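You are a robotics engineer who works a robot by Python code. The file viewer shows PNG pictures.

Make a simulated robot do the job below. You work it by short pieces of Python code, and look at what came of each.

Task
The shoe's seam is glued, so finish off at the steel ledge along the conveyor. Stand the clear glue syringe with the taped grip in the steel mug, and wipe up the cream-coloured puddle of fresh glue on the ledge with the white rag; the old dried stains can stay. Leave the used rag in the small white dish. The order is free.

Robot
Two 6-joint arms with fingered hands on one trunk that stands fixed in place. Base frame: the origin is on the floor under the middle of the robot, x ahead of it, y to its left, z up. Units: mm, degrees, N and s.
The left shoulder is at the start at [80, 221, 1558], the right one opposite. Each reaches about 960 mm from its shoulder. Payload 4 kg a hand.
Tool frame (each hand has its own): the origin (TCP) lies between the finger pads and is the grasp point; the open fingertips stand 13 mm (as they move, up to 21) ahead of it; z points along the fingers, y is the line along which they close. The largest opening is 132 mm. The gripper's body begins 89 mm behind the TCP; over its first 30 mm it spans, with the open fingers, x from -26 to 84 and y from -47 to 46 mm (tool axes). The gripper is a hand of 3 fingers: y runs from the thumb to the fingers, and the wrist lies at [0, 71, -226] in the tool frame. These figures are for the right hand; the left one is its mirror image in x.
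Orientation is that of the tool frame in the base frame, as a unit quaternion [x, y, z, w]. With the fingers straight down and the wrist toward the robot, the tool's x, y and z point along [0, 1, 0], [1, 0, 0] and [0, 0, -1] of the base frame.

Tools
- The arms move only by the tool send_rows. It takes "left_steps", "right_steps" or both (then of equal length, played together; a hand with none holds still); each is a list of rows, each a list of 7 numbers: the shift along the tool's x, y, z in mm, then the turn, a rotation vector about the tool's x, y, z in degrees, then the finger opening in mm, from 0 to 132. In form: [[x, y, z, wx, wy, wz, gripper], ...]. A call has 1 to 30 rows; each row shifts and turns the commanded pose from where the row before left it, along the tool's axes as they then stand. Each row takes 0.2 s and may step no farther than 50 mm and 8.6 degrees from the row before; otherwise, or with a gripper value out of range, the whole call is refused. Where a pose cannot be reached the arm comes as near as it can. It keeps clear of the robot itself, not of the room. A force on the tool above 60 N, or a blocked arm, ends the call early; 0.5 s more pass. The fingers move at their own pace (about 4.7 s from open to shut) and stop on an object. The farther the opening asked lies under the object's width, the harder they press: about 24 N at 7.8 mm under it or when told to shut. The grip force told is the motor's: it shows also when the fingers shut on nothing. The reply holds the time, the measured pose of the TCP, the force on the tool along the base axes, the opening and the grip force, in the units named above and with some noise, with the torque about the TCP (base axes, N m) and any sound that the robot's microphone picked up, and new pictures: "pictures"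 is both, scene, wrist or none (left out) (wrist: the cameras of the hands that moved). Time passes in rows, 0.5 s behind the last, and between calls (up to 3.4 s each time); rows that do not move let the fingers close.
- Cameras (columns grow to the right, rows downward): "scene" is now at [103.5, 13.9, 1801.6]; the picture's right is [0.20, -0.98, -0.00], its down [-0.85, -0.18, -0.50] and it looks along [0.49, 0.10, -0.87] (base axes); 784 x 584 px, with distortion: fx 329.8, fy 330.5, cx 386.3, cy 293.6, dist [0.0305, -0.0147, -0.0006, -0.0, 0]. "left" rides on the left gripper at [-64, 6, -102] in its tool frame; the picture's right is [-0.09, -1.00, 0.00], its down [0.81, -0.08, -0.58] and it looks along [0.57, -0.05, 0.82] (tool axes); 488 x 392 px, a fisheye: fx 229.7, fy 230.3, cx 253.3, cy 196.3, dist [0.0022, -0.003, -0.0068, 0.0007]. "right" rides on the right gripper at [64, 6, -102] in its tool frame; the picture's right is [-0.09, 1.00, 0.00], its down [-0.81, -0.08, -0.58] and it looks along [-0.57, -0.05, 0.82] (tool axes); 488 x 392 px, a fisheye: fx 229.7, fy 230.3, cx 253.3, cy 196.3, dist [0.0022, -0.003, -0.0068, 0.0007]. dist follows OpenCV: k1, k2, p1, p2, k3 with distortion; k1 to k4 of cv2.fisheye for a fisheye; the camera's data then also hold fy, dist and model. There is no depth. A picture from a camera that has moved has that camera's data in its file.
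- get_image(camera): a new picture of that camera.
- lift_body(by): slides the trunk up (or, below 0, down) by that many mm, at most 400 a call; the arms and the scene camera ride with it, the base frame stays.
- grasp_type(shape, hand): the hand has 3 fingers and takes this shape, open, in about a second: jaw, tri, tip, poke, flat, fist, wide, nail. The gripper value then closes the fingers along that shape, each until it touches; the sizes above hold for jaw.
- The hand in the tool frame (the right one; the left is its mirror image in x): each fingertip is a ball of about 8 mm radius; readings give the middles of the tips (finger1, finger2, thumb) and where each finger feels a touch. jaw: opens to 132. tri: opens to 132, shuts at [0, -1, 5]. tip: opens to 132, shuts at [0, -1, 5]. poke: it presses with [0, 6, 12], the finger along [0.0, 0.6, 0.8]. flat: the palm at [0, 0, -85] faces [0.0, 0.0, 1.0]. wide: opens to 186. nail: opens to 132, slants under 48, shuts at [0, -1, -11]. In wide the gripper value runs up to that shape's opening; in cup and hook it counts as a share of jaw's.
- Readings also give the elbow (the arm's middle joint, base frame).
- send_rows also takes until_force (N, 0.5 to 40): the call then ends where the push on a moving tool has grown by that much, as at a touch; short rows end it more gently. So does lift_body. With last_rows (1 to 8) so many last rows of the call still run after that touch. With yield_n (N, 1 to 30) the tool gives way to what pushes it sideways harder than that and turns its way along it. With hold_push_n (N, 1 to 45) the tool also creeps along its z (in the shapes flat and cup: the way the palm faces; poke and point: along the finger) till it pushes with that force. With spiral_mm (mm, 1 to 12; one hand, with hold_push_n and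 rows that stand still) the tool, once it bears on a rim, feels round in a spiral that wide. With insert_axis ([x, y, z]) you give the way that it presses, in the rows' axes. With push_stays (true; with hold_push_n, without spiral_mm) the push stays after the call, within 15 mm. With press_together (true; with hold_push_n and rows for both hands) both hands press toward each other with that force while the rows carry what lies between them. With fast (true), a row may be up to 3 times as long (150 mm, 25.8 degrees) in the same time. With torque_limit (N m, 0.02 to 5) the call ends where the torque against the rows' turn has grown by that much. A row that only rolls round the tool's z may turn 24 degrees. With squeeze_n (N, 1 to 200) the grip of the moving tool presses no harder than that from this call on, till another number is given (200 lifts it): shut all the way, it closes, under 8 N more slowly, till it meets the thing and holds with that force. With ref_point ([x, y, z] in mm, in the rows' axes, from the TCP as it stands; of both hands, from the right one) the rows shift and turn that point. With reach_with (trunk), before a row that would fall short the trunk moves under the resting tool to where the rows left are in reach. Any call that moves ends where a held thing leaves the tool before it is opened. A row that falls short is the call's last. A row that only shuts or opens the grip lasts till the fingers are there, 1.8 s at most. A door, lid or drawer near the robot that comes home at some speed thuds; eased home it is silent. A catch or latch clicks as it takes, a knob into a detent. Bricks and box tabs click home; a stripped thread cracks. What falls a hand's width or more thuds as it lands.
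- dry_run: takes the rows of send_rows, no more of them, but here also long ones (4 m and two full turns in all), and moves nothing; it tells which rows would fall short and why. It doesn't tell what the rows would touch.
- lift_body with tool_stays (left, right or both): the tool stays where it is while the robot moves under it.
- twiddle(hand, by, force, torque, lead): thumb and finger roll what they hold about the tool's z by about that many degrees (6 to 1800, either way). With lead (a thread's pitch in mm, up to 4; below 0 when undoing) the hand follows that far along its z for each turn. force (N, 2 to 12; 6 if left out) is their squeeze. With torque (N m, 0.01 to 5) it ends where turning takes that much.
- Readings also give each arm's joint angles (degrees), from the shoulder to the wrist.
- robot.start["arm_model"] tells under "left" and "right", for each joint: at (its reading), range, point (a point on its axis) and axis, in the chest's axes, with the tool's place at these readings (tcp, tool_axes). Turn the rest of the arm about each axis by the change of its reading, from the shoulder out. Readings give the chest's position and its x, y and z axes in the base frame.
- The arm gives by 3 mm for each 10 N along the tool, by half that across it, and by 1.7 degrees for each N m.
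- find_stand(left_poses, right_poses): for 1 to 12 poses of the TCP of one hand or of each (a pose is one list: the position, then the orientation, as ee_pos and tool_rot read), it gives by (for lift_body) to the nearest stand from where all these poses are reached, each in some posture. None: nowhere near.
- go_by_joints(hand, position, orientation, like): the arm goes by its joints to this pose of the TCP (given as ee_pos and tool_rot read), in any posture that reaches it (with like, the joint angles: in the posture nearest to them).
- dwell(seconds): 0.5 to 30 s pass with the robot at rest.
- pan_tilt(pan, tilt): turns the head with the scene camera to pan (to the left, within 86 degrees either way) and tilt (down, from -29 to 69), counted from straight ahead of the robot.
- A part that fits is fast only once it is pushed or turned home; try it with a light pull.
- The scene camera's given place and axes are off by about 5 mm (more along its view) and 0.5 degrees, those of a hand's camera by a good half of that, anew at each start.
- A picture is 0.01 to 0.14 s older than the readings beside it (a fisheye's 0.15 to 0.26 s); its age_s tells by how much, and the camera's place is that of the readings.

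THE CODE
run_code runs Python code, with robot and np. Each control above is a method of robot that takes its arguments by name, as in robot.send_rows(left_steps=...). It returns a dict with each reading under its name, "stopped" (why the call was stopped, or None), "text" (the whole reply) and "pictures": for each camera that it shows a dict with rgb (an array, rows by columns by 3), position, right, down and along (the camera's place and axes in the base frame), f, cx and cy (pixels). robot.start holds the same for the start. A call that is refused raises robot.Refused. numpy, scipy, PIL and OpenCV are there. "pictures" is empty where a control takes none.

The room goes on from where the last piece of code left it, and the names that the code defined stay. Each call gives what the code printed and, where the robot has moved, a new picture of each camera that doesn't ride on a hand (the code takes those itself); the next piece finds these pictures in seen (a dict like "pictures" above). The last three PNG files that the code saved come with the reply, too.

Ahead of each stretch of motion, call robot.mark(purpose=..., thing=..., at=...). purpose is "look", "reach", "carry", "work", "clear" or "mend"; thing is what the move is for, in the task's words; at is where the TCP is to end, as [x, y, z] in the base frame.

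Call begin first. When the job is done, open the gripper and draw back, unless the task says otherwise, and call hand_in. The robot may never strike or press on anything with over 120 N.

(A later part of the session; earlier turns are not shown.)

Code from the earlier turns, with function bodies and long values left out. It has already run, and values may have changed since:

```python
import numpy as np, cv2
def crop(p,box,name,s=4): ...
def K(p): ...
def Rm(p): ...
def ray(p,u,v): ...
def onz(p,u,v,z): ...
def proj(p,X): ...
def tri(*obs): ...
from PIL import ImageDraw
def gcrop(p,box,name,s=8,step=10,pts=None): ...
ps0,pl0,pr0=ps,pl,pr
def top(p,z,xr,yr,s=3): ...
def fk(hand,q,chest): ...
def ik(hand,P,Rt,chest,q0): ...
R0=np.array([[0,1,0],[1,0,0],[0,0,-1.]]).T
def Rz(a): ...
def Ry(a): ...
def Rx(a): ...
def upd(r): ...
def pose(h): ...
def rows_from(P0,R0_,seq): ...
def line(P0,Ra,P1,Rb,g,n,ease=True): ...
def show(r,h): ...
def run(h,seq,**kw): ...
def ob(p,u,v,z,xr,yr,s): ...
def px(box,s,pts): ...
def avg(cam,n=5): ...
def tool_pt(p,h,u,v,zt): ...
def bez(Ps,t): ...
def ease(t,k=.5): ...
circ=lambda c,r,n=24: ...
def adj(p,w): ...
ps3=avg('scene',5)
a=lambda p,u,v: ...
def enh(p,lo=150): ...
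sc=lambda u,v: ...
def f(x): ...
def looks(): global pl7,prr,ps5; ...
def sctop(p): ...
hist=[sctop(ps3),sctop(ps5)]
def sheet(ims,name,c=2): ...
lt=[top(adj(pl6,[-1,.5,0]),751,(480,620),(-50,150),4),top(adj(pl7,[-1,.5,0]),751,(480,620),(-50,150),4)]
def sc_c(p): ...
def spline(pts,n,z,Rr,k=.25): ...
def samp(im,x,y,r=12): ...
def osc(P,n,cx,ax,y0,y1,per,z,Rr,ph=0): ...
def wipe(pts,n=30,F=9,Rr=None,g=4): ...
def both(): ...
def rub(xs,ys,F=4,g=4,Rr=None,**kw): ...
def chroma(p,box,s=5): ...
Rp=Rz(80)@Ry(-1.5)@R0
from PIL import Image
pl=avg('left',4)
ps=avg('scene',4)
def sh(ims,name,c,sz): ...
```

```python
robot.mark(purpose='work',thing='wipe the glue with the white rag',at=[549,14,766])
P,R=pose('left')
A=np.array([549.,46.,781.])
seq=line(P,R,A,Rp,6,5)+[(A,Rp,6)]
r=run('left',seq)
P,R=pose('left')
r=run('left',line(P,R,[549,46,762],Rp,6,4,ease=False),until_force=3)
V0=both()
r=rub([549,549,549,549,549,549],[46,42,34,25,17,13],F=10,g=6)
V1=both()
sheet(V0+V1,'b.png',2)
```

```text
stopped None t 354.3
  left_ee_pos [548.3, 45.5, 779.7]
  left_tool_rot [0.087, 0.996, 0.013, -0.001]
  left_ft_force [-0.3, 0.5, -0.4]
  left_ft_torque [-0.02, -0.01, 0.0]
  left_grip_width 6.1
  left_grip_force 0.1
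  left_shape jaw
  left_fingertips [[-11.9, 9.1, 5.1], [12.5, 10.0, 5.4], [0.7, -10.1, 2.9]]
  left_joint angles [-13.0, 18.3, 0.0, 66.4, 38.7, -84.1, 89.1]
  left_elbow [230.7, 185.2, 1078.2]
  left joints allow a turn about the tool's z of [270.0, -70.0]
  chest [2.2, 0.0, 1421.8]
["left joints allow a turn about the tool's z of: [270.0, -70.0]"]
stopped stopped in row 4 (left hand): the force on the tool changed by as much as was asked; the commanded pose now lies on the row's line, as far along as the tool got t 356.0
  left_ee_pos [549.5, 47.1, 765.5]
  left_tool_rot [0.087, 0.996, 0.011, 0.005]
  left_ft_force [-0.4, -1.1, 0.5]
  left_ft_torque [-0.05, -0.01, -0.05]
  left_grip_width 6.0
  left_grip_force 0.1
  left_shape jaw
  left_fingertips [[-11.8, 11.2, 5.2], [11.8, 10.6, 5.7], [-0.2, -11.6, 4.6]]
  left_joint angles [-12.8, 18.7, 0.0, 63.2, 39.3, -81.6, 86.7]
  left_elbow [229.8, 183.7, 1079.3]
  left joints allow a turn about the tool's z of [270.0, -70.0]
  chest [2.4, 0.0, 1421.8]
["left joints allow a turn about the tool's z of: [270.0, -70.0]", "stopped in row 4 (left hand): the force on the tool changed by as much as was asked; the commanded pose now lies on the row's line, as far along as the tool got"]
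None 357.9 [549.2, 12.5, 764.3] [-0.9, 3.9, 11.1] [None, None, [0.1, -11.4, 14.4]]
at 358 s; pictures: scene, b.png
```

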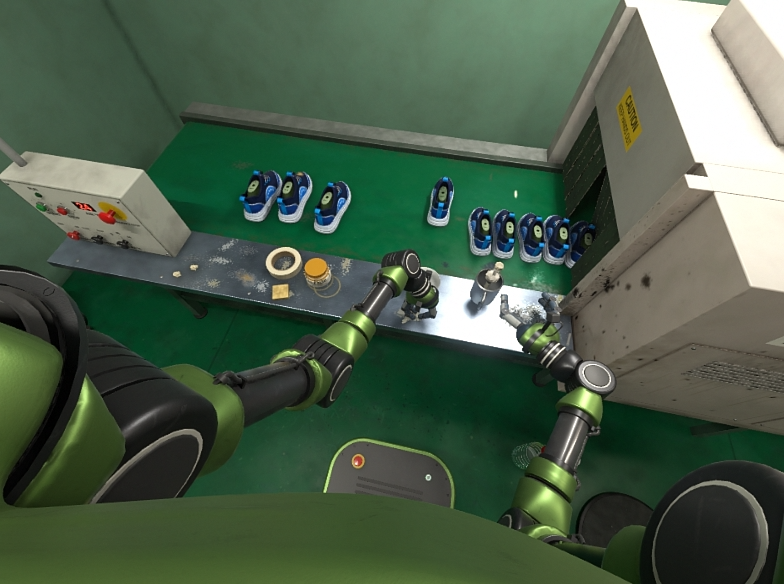

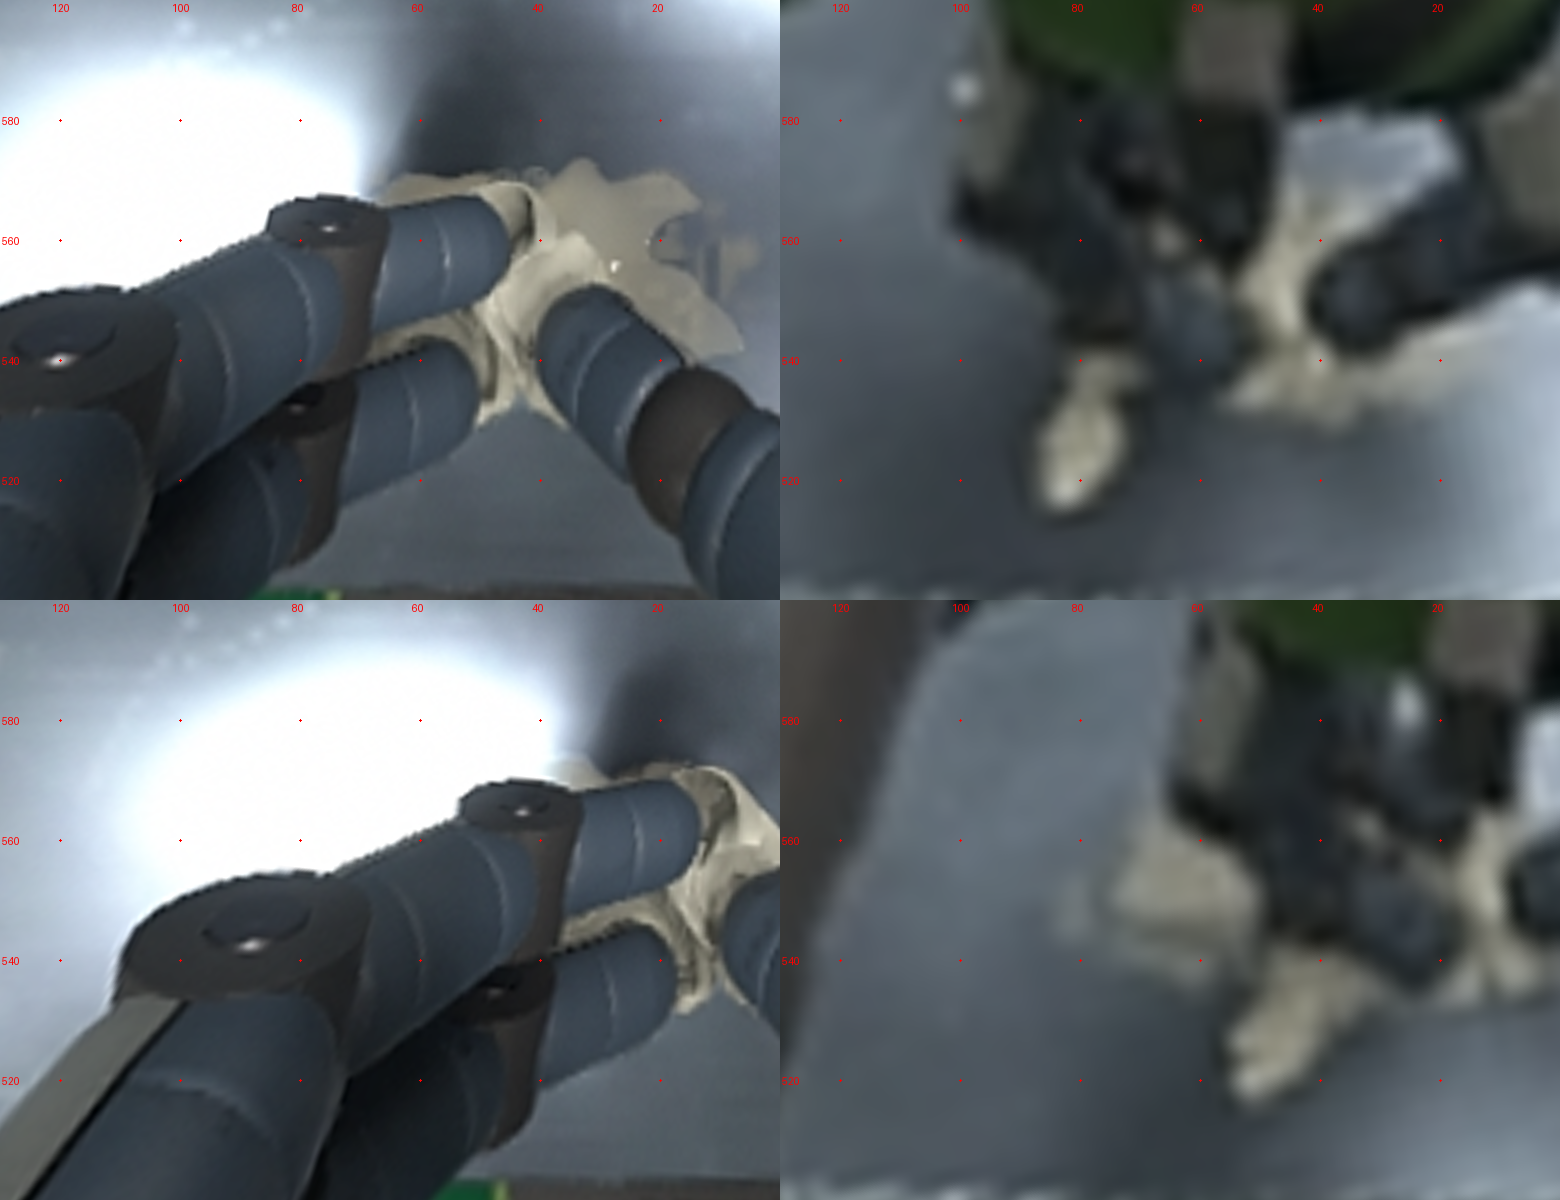

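```python
robot.mark(purpose='work',thing='wipe the glue with the white rag',at=[552,108,765])
Rp=Rz(80)@Ry(-0.5)@R0
ts=np.arange(1,31)
ys_=43-31*np.cos(ts*2*np.pi/10); xs_=553+7*np.sin(ts*2*np.pi/10)
r=rub(xs_,ys_,F=10,g=6)
ts=np.arange(1,21)
ys_=list(43-31*np.cos(ts*2*np.pi/10))+[15,24,38,54,70,86,100,108]; xs_=list(553+7*np.sin(ts*2*np.pi/10))+[553]*8
r=rub(xs_,ys_,F=10,g=6)
def both2(): return [top(adj(avg('left',2),[-1,.5,0]),751,(500,600),(-30,130),5),top(sc_c(avg('scene',3)),750,(500,600),(-30,130),5)]
V2=both2()
sheet(V2,'b.png',2)
```

```text
None 364.5 [554.1, 13.7, 765.4] [-0.9, 3.7, 11.5] [[-10.7, 8.6, 14.5], None, None]
None 370.7 [553.9, 104.4, 763.2] [0.9, -2.9, 8.9] [None, None, [0.5, -13.5, 13.5]]
at 371 s; pictures: scene, b.png
```

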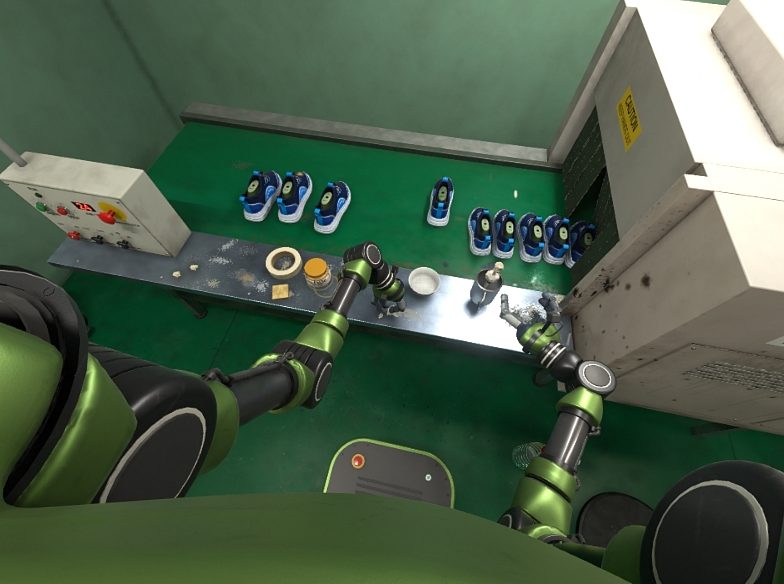

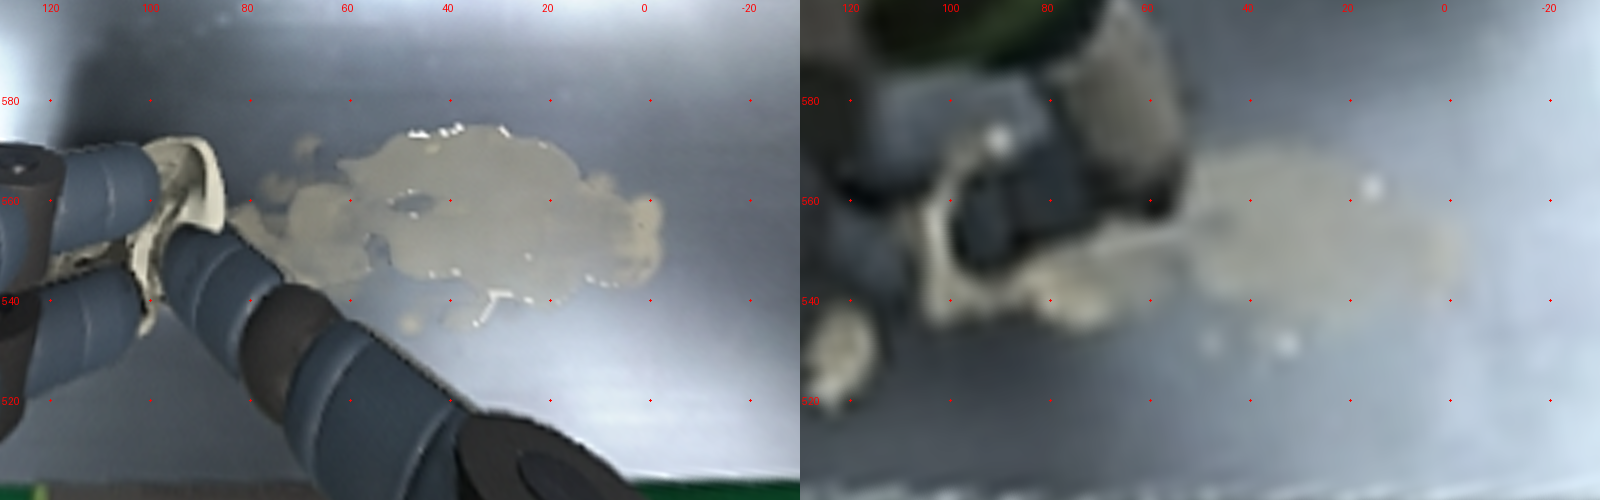

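```python
robot.mark(purpose='work',thing='wipe the glue with the white rag',at=[553,90,772])
P,R=pose('left')
Pq=np.array([P[0],P[1]+1,765.])
r=run('left',[(Pq,Rp,6),(Pq,Rp,0),(Pq,Rp,0)],hold_push_n=2,squeeze_n=14)
P,R=pose('left')
r=run('left',line(P,R,[553,100,785],Rp,0,3))
V3=both2()
pl=avg('left',2)
sheet(V2+V3,'b.png',2)
crop(pl,(140,80,400,260),'l.png',4)
pr=avg('right',2); gcrop(pr,(30,170,190,330),'r.png',6)
```

```text
stopped None t 371.6
  left_ee_pos [551.7, 107.9, 763.1]
  left_tool_rot [0.088, 0.996, 0.006, -0.002]
  left_ft_force [-0.4, 0.8, 1.3]
  left_mean force [0.18, -0.02, 0.28]
  left_ft_torque [0.0, -0.01, 0.02]
  left_grip_width 2.4
  left_grip_force 14.4
  left_shape jaw
  left_fingertips [[-12.1, 5.2, 4.1], [11.9, 2.6, 2.7], [-0.2, -8.2, 2.2]]
  left_joint angles [-5.5, 17.9, 0.0, 63.9, 39.2, -86.6, 81.4]
  left_elbow [228.9, 205.9, 1076.6]
  left joints allow a turn about the tool's z of [270.0, -80.0]
  chest [2.1, -1.6, 1422.6]
["left joints allow a turn about the tool's z of: [270.0, -80.0]"]
stopped None t 372.8
  left_ee_pos [553.1, 101.0, 784.4]
  left_tool_rot [0.088, 0.996, 0.007, -0.001]
  left_ft_force [0.9, -0.5, -0.1]
  left_ft_torque [-0.02, -0.02, 0.02]
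  left_grip_width 1.9
  left_grip_force 14.5
  left_shape jaw
  left_fingertips [[-12.1, 5.2, 4.1], [11.9, 2.6, 2.7], [-0.2, -8.2, 2.2]]
  left_joint angles [-6.4, 17.4, 0.0, 68.3, 39.1, -89.0, 84.5]
  left_elbow [225.1, 203.4, 1077.2]
  left joints allow a turn about the tool's z of [70.0, -80.0]
  chest [2.2, -1.6, 1422.6]
["left joints allow a turn about the tool's z of: [70.0, -80.0]"]
at 373 s; pictures: scene, b.png, l.png, r.png
```

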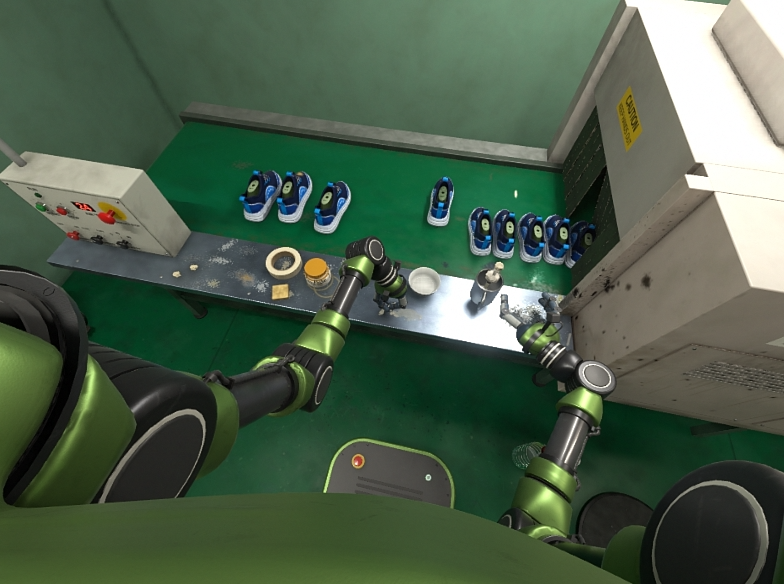

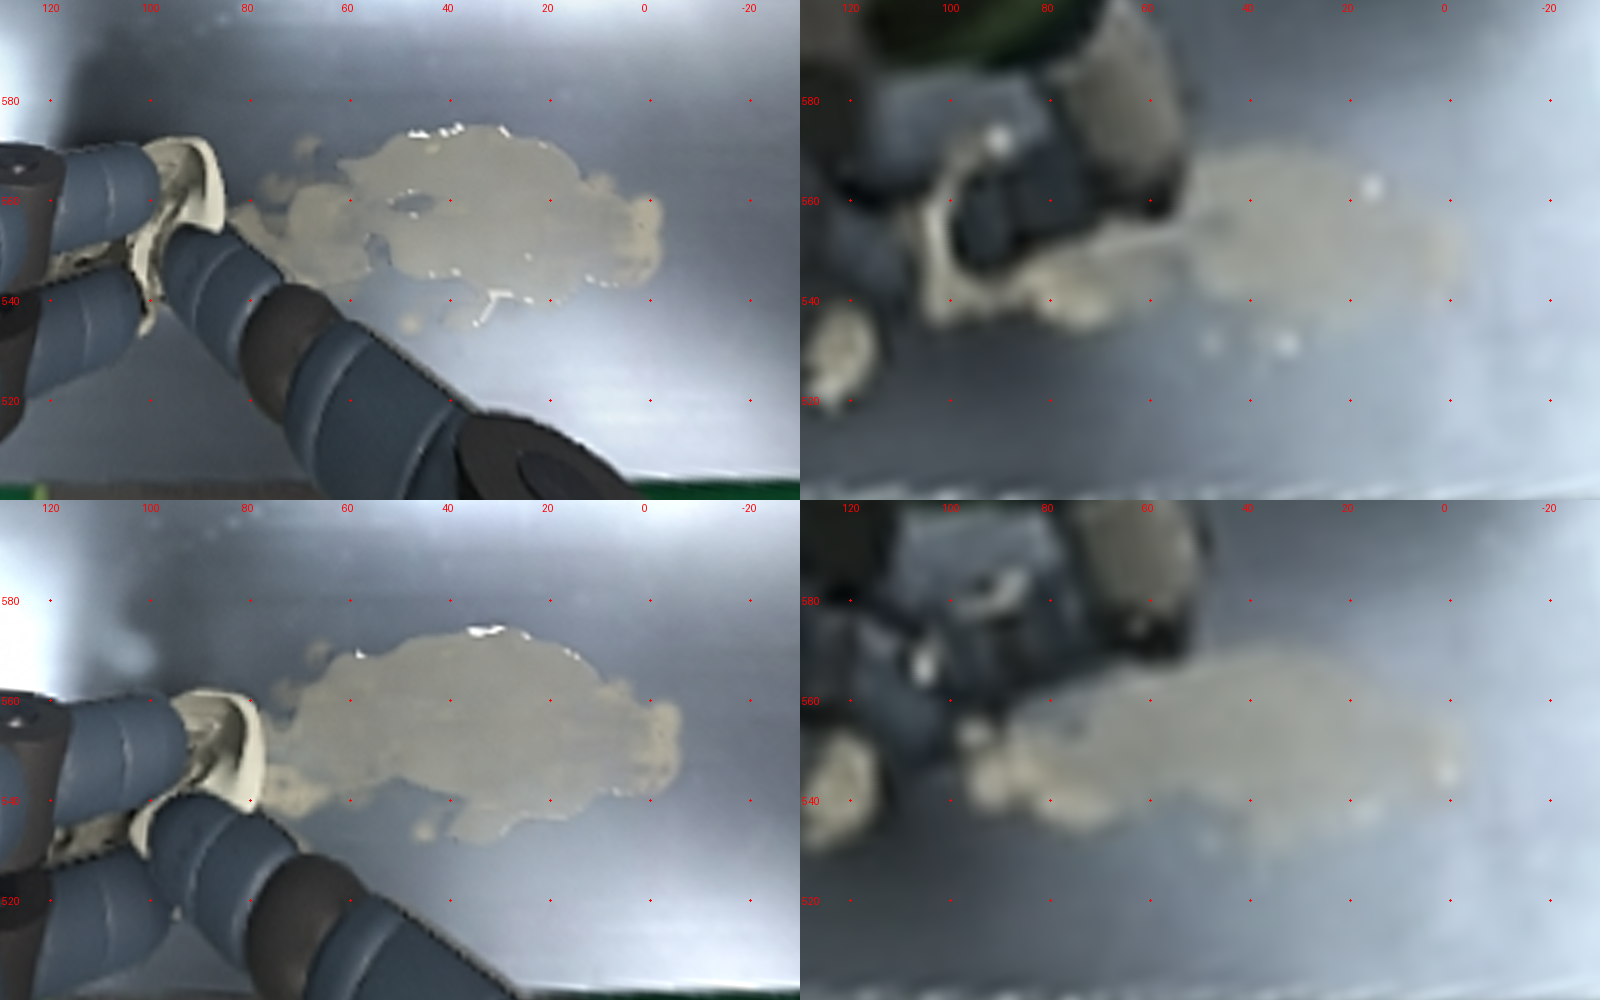

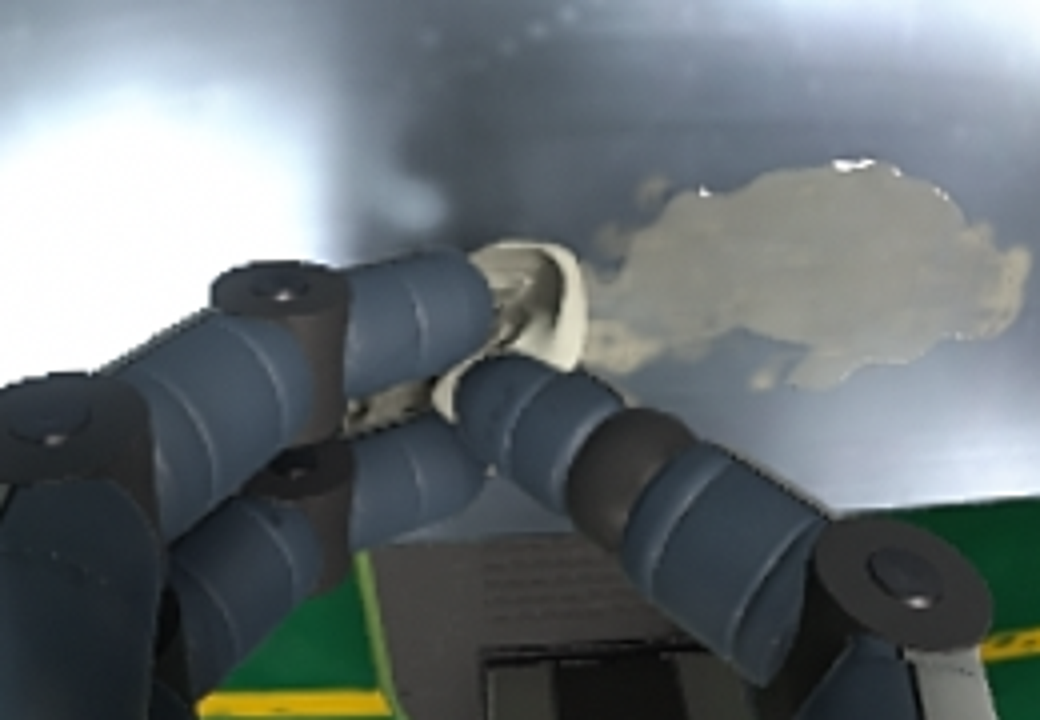

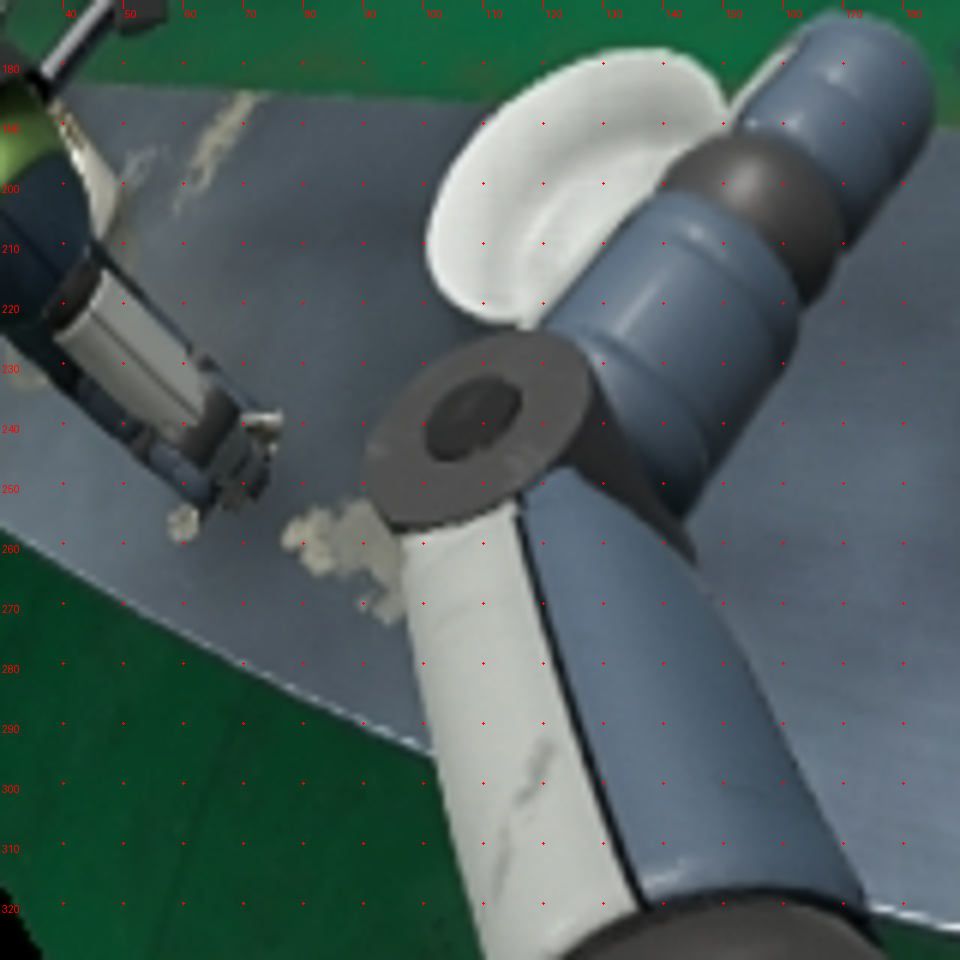

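```python
robot.mark(purpose='work',thing='wipe the glue with the white rag',at=[553,105,775])
def glide(pts,n,g=0,Rr=None):
    P,R=pose('left');Q=np.array([P]+[np.array(p,float) for p in pts])
    d=np.r_[0,np.cumsum(np.linalg.norm(np.diff(Q,axis=0),axis=1))]
    s=np.linspace(0,d[-1],n+1)[1:]
    seq=[(np.array([np.interp(t,d,Q[:,k]) for k in range(3)]),Rp if Rr is None else Rr,g) for t in s]
    rows=rows_from(P,R,seq);t=robot.dry_run(left_steps=rows)['text']
    assert 'fall short' not in t,t
    r=upd(robot.send_rows(left_steps=rows));print(r['stopped'],r['clock'],r['left_ee_pos'],r['left_ft_force'],r.get('left_touch'),r['left_grip_width']);return r
r=glide([(549,88,767),(551,60,767),(555,40,767)],24)
Va=both2()
r=glide([(555,20,767),(553,0,767)],16)
Vb=both2()
r=glide([(557,30,767),(553,60,767),(550,85,767),(553,108,772)],30)
Vc=both2()
sheet(Va+Vb+Vc,'b.png',2)
```

```text
None 378.0 [555.0, 38.8, 766.1] [-0.3, -0.2, -0.2] None 1.9
None 381.6 [553.8, -0.6, 768.0] [0.4, -0.2, 0.4] None 1.9
None 388.2 [551.3, 108.7, 771.1] [-0.3, -0.5, 1.1] None 1.9
at 388 s; pictures: scene, b.png
```

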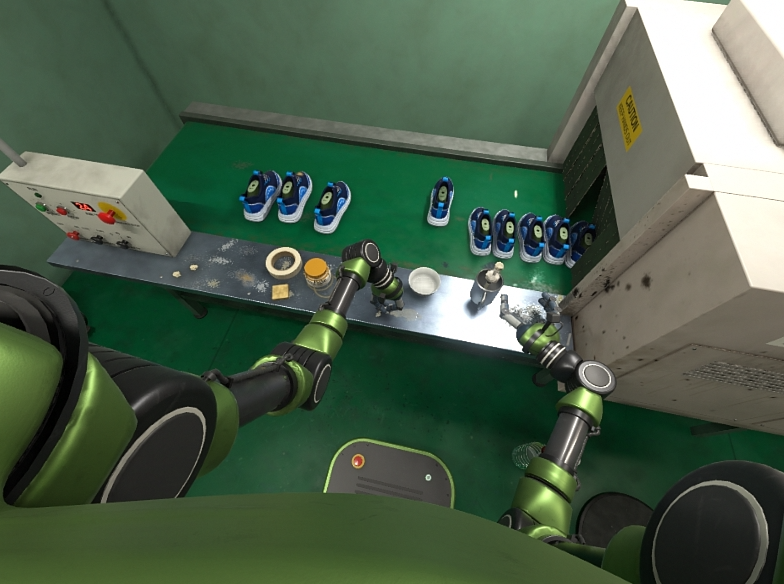

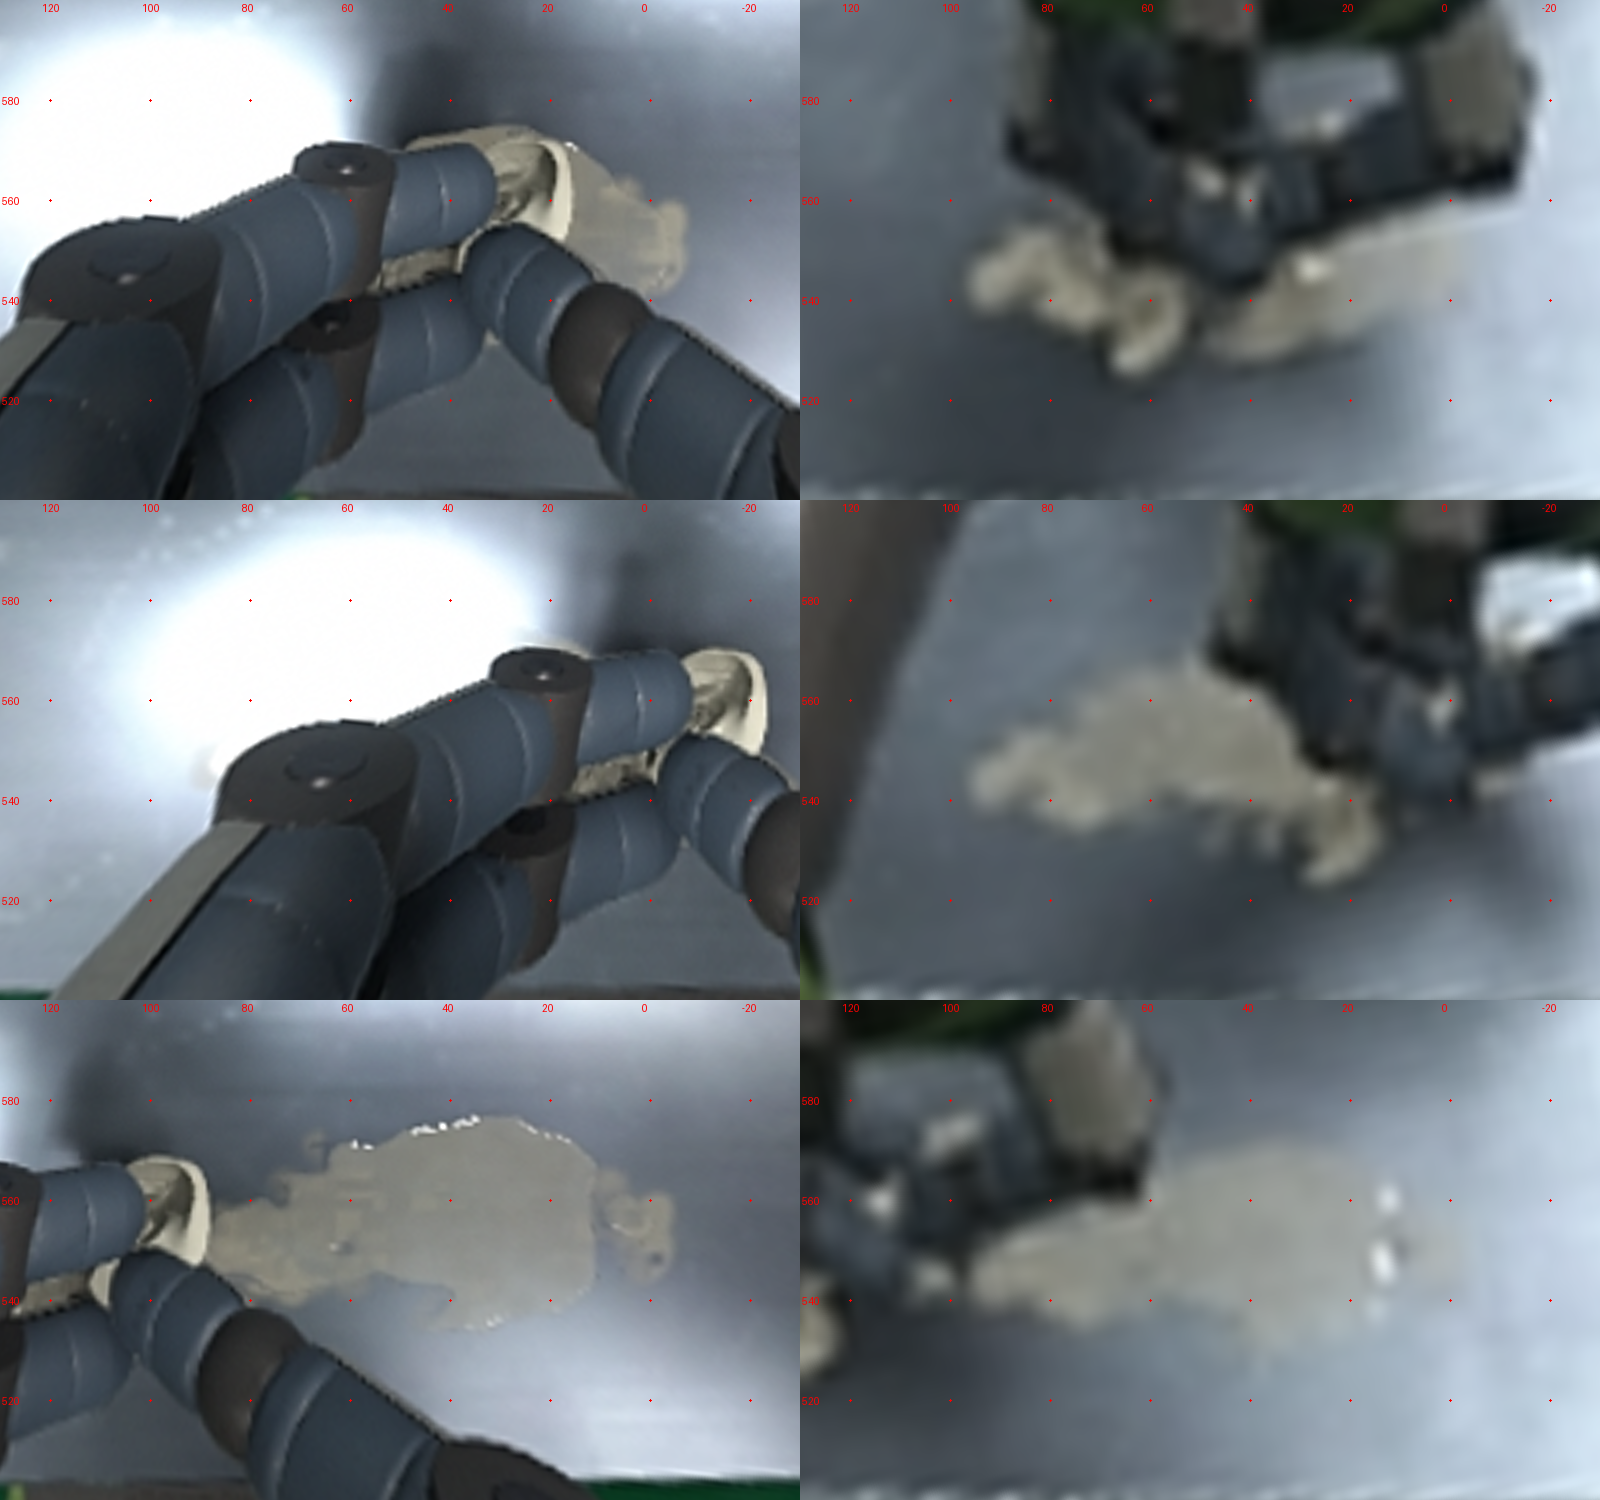

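```python
robot.mark(purpose='work',thing='soak up the glue with the white rag',at=[554,36,790])
r=glide([(551,85,767),(552,60,767),(554,36,767)],10)
P,R=pose('left')
A=np.array([554,36,767.])
r=run('left',[(A,Rp,20)]+line(A,Rp,A+[0,0,23],Rp,50,4))
W=[both2()]
for s in (3,6,12):
    upd(robot.dwell(seconds=s)); W.append(both2())
sheet([w for ww in W for w in ww],'b.png',2)
```

```text
None 390.7 [554.5, 36.4, 767.6] [0.8, 1.1, 0.3] None 1.9
stopped None t 392.2
  left_ee_pos [553.7, 36.4, 789.7]
  left_tool_rot [0.088, 0.996, 0.004, -0.001]
  left_ft_force [0.6, 0.4, -1.1]
  left_ft_torque [0.0, -0.02, 0.03]
  left_grip_width 51.1
  left_grip_force 0.0
  left_shape jaw
  left_fingertips [[-12.4, 32.9, 4.9], [12.1, 32.8, 5.4], [0.8, -35.1, 4.5]]
  left_joint angles [-13.5, 19.5, 0.0, 65.9, 39.8, -84.3, 89.9]
  left_elbow [235.7, 180.9, 1083.6]
  left joints allow a turn about the tool's z of [270.0, -70.0]
  chest [2.2, -1.8, 1422.6]
["left joints allow a turn about the tool's z of: [270.0, -70.0]"]
at 413 s; pictures: scene, b.png
```

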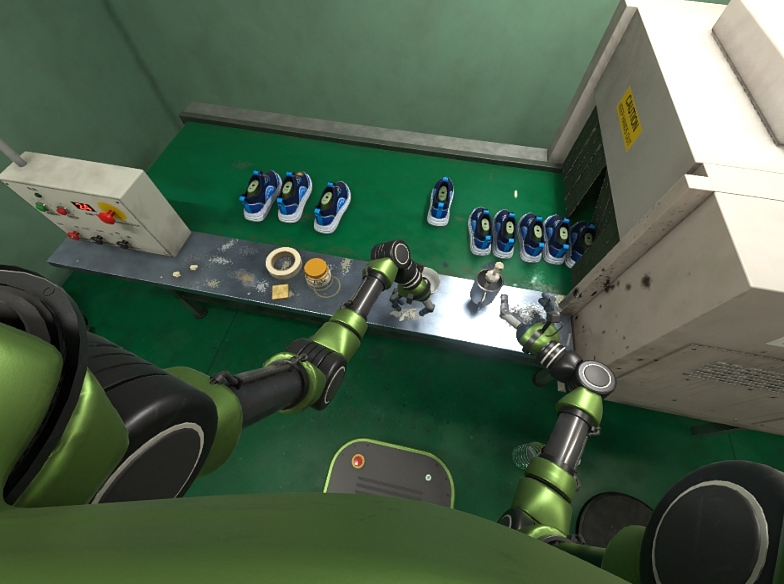

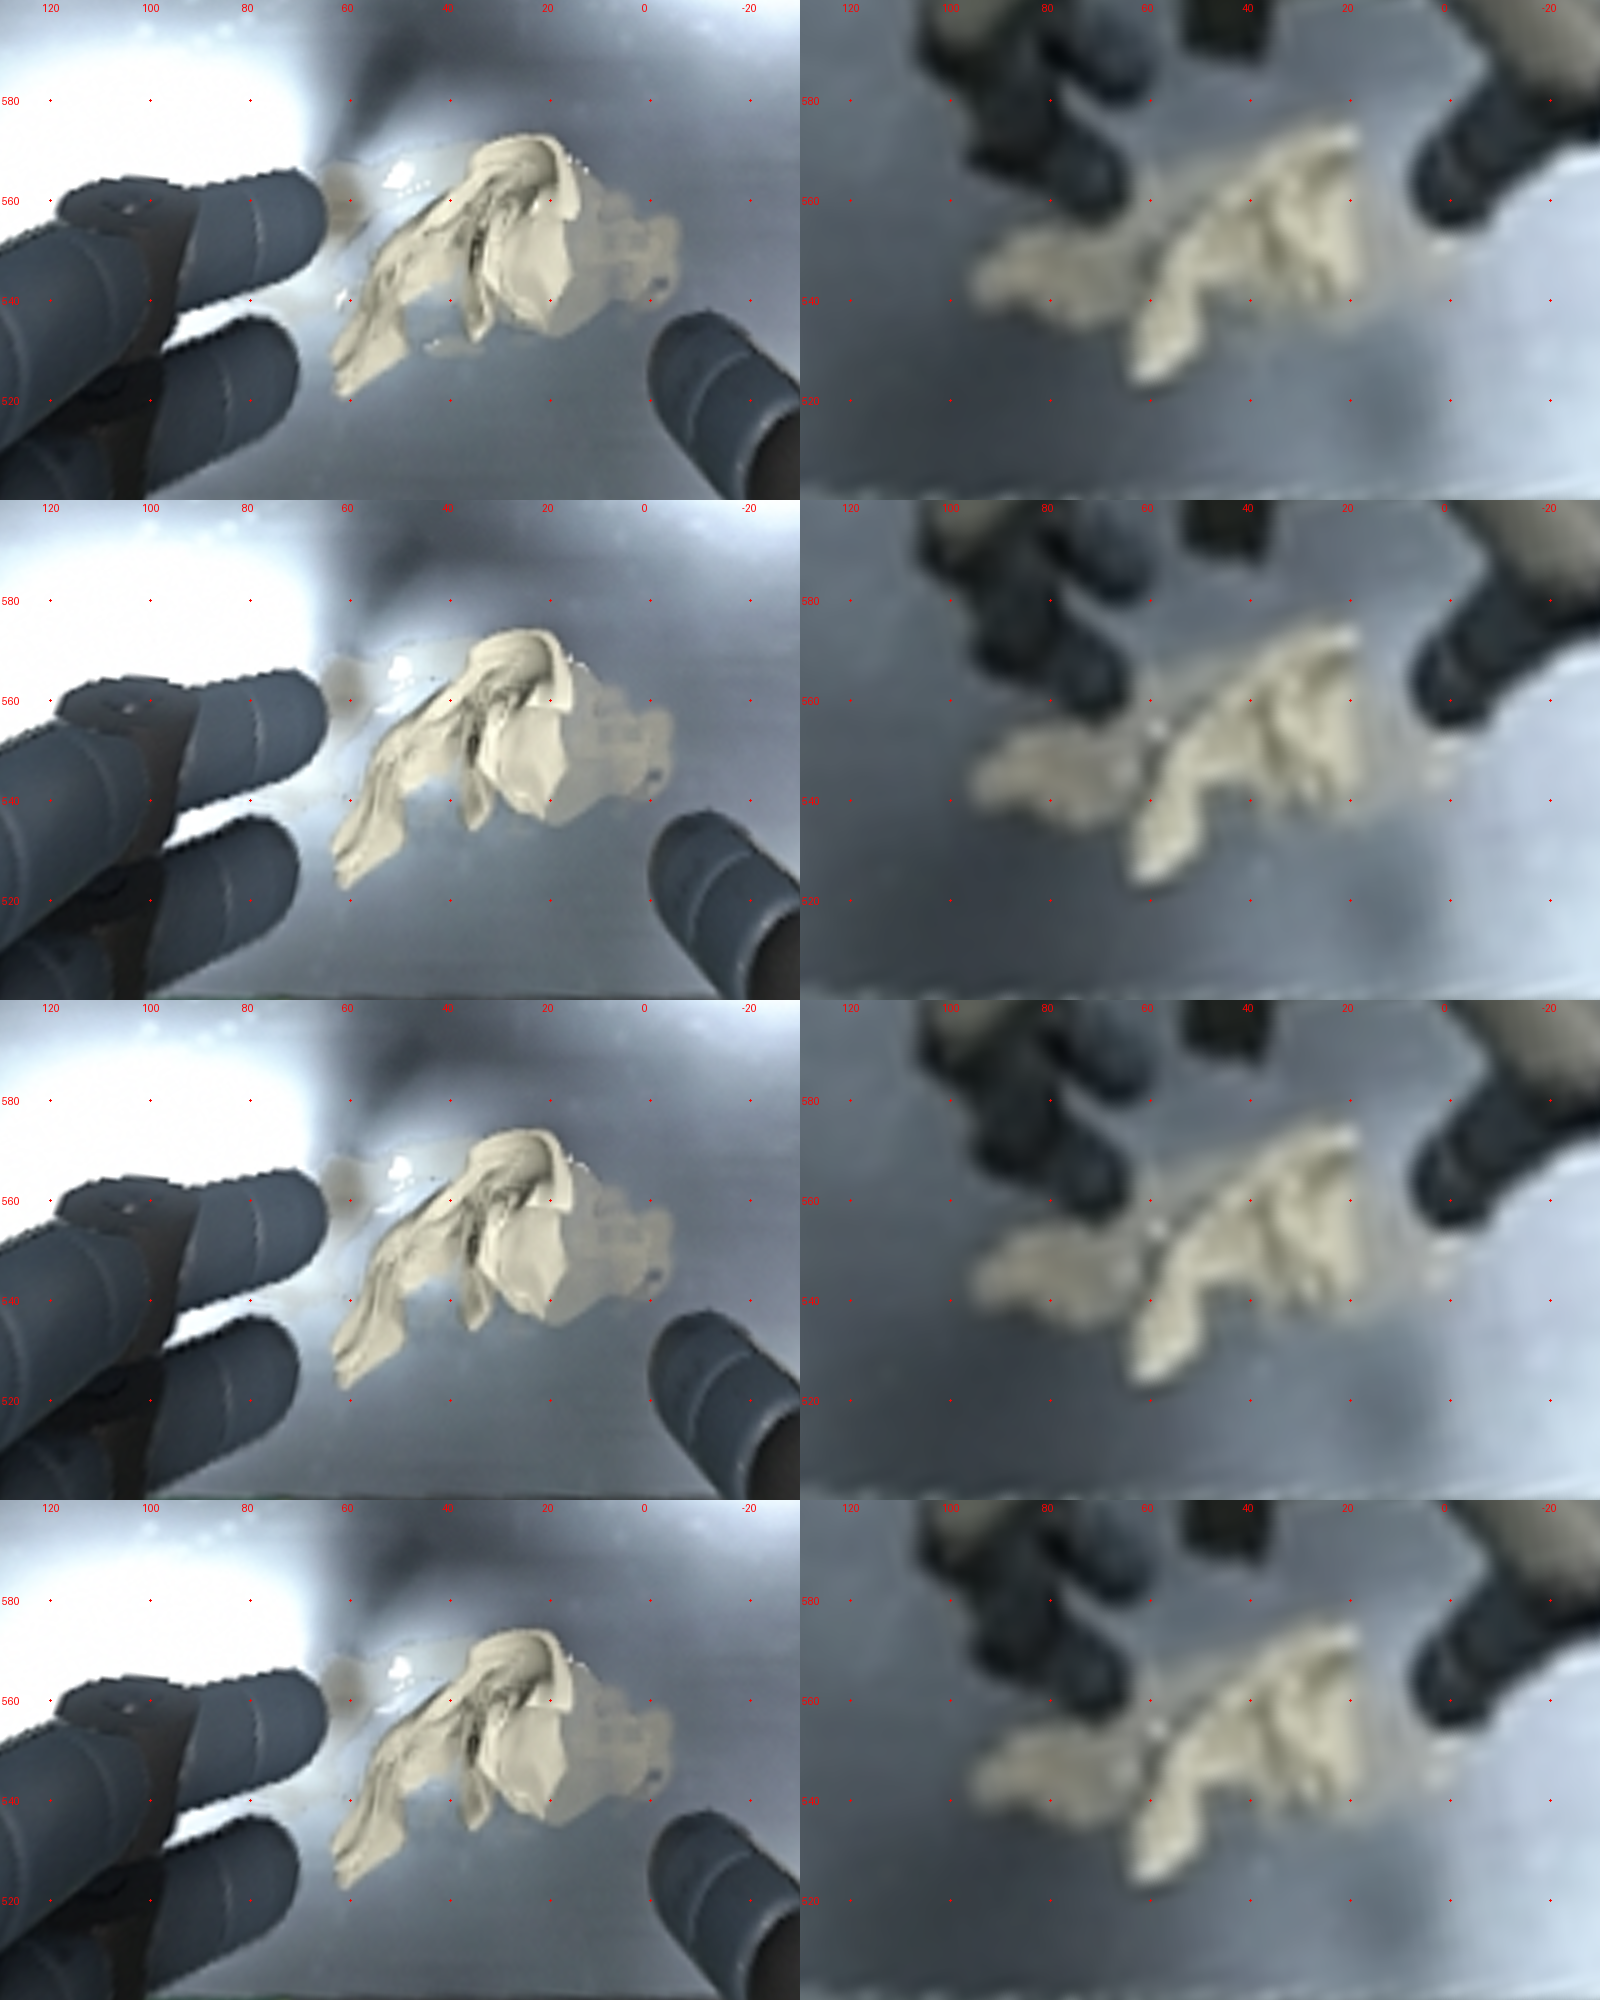

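```python
ims=[]
for nm in ['pl1','pl2','pl3','pl4','pl5','pl6','pl8','pl9']:
    p=globals()[nm]
    im=Image.fromarray(p['rgb']).crop((120,40,400,300)).resize((560,520),Image.BICUBIC);ImageDraw.Draw(im).text((5,5),nm+str(np.round(p['position'])),fill='red');ims.append(im)
sheet(ims,'c.png',4)
sheet([top(sc_c(ps0),750,(480,640),(0,260),4),top(sc_c(ps3),750,(480,640),(0,260),4)],'d.png',1)
```

```text
at 413 s; pictures: d.png
```

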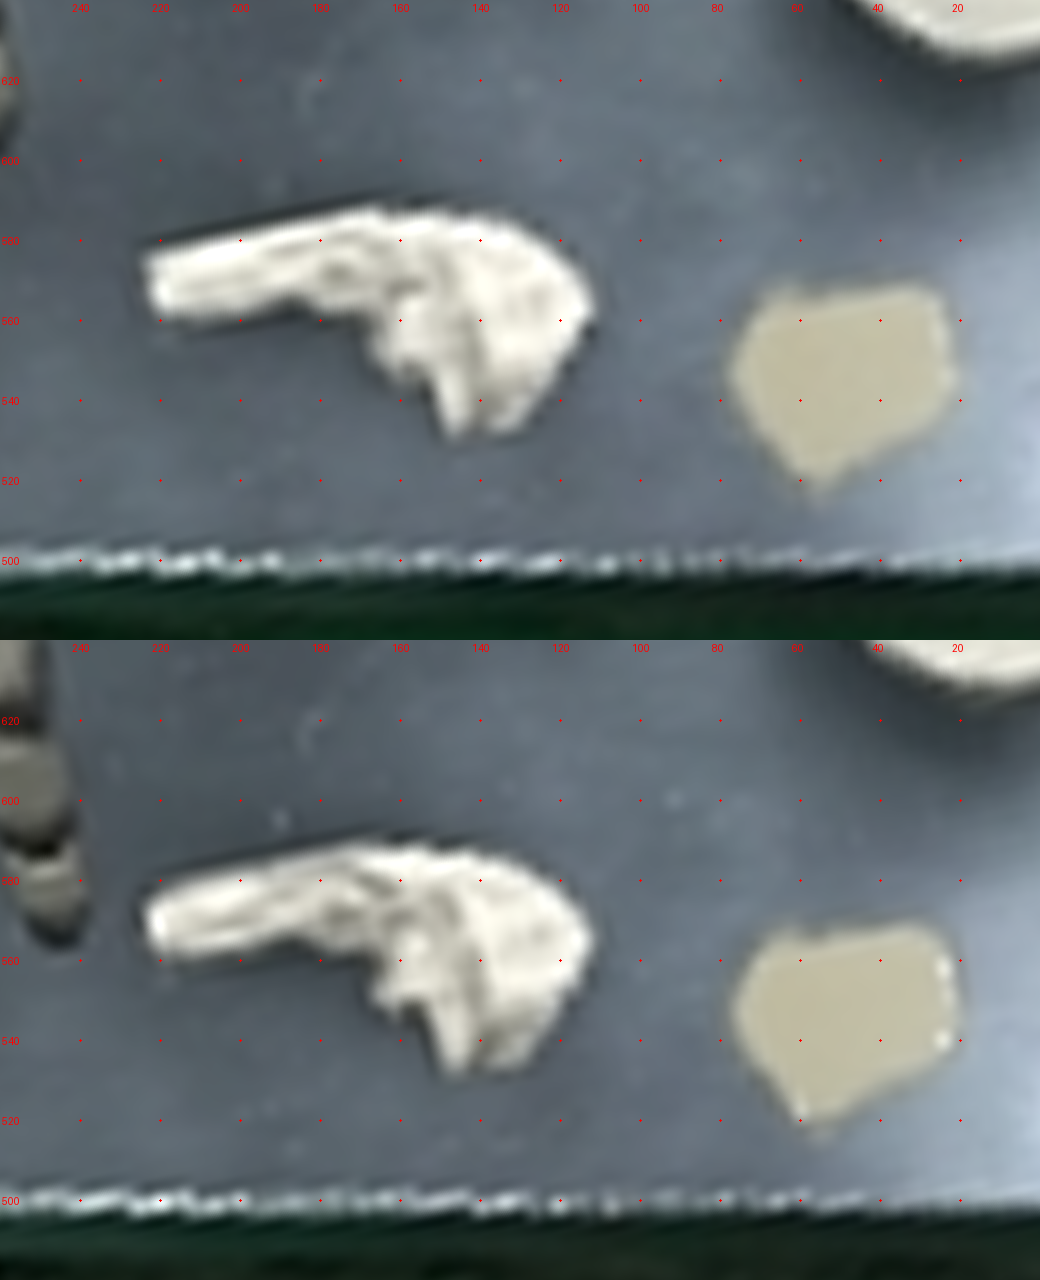

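```python
sheet(ims[2:8],'c2.png',3)
pl=avg('left',6); crop(pl,(180,100,330,210),'l.png',8)
```

```text
at 413 s; pictures: c2.png, l.png
```

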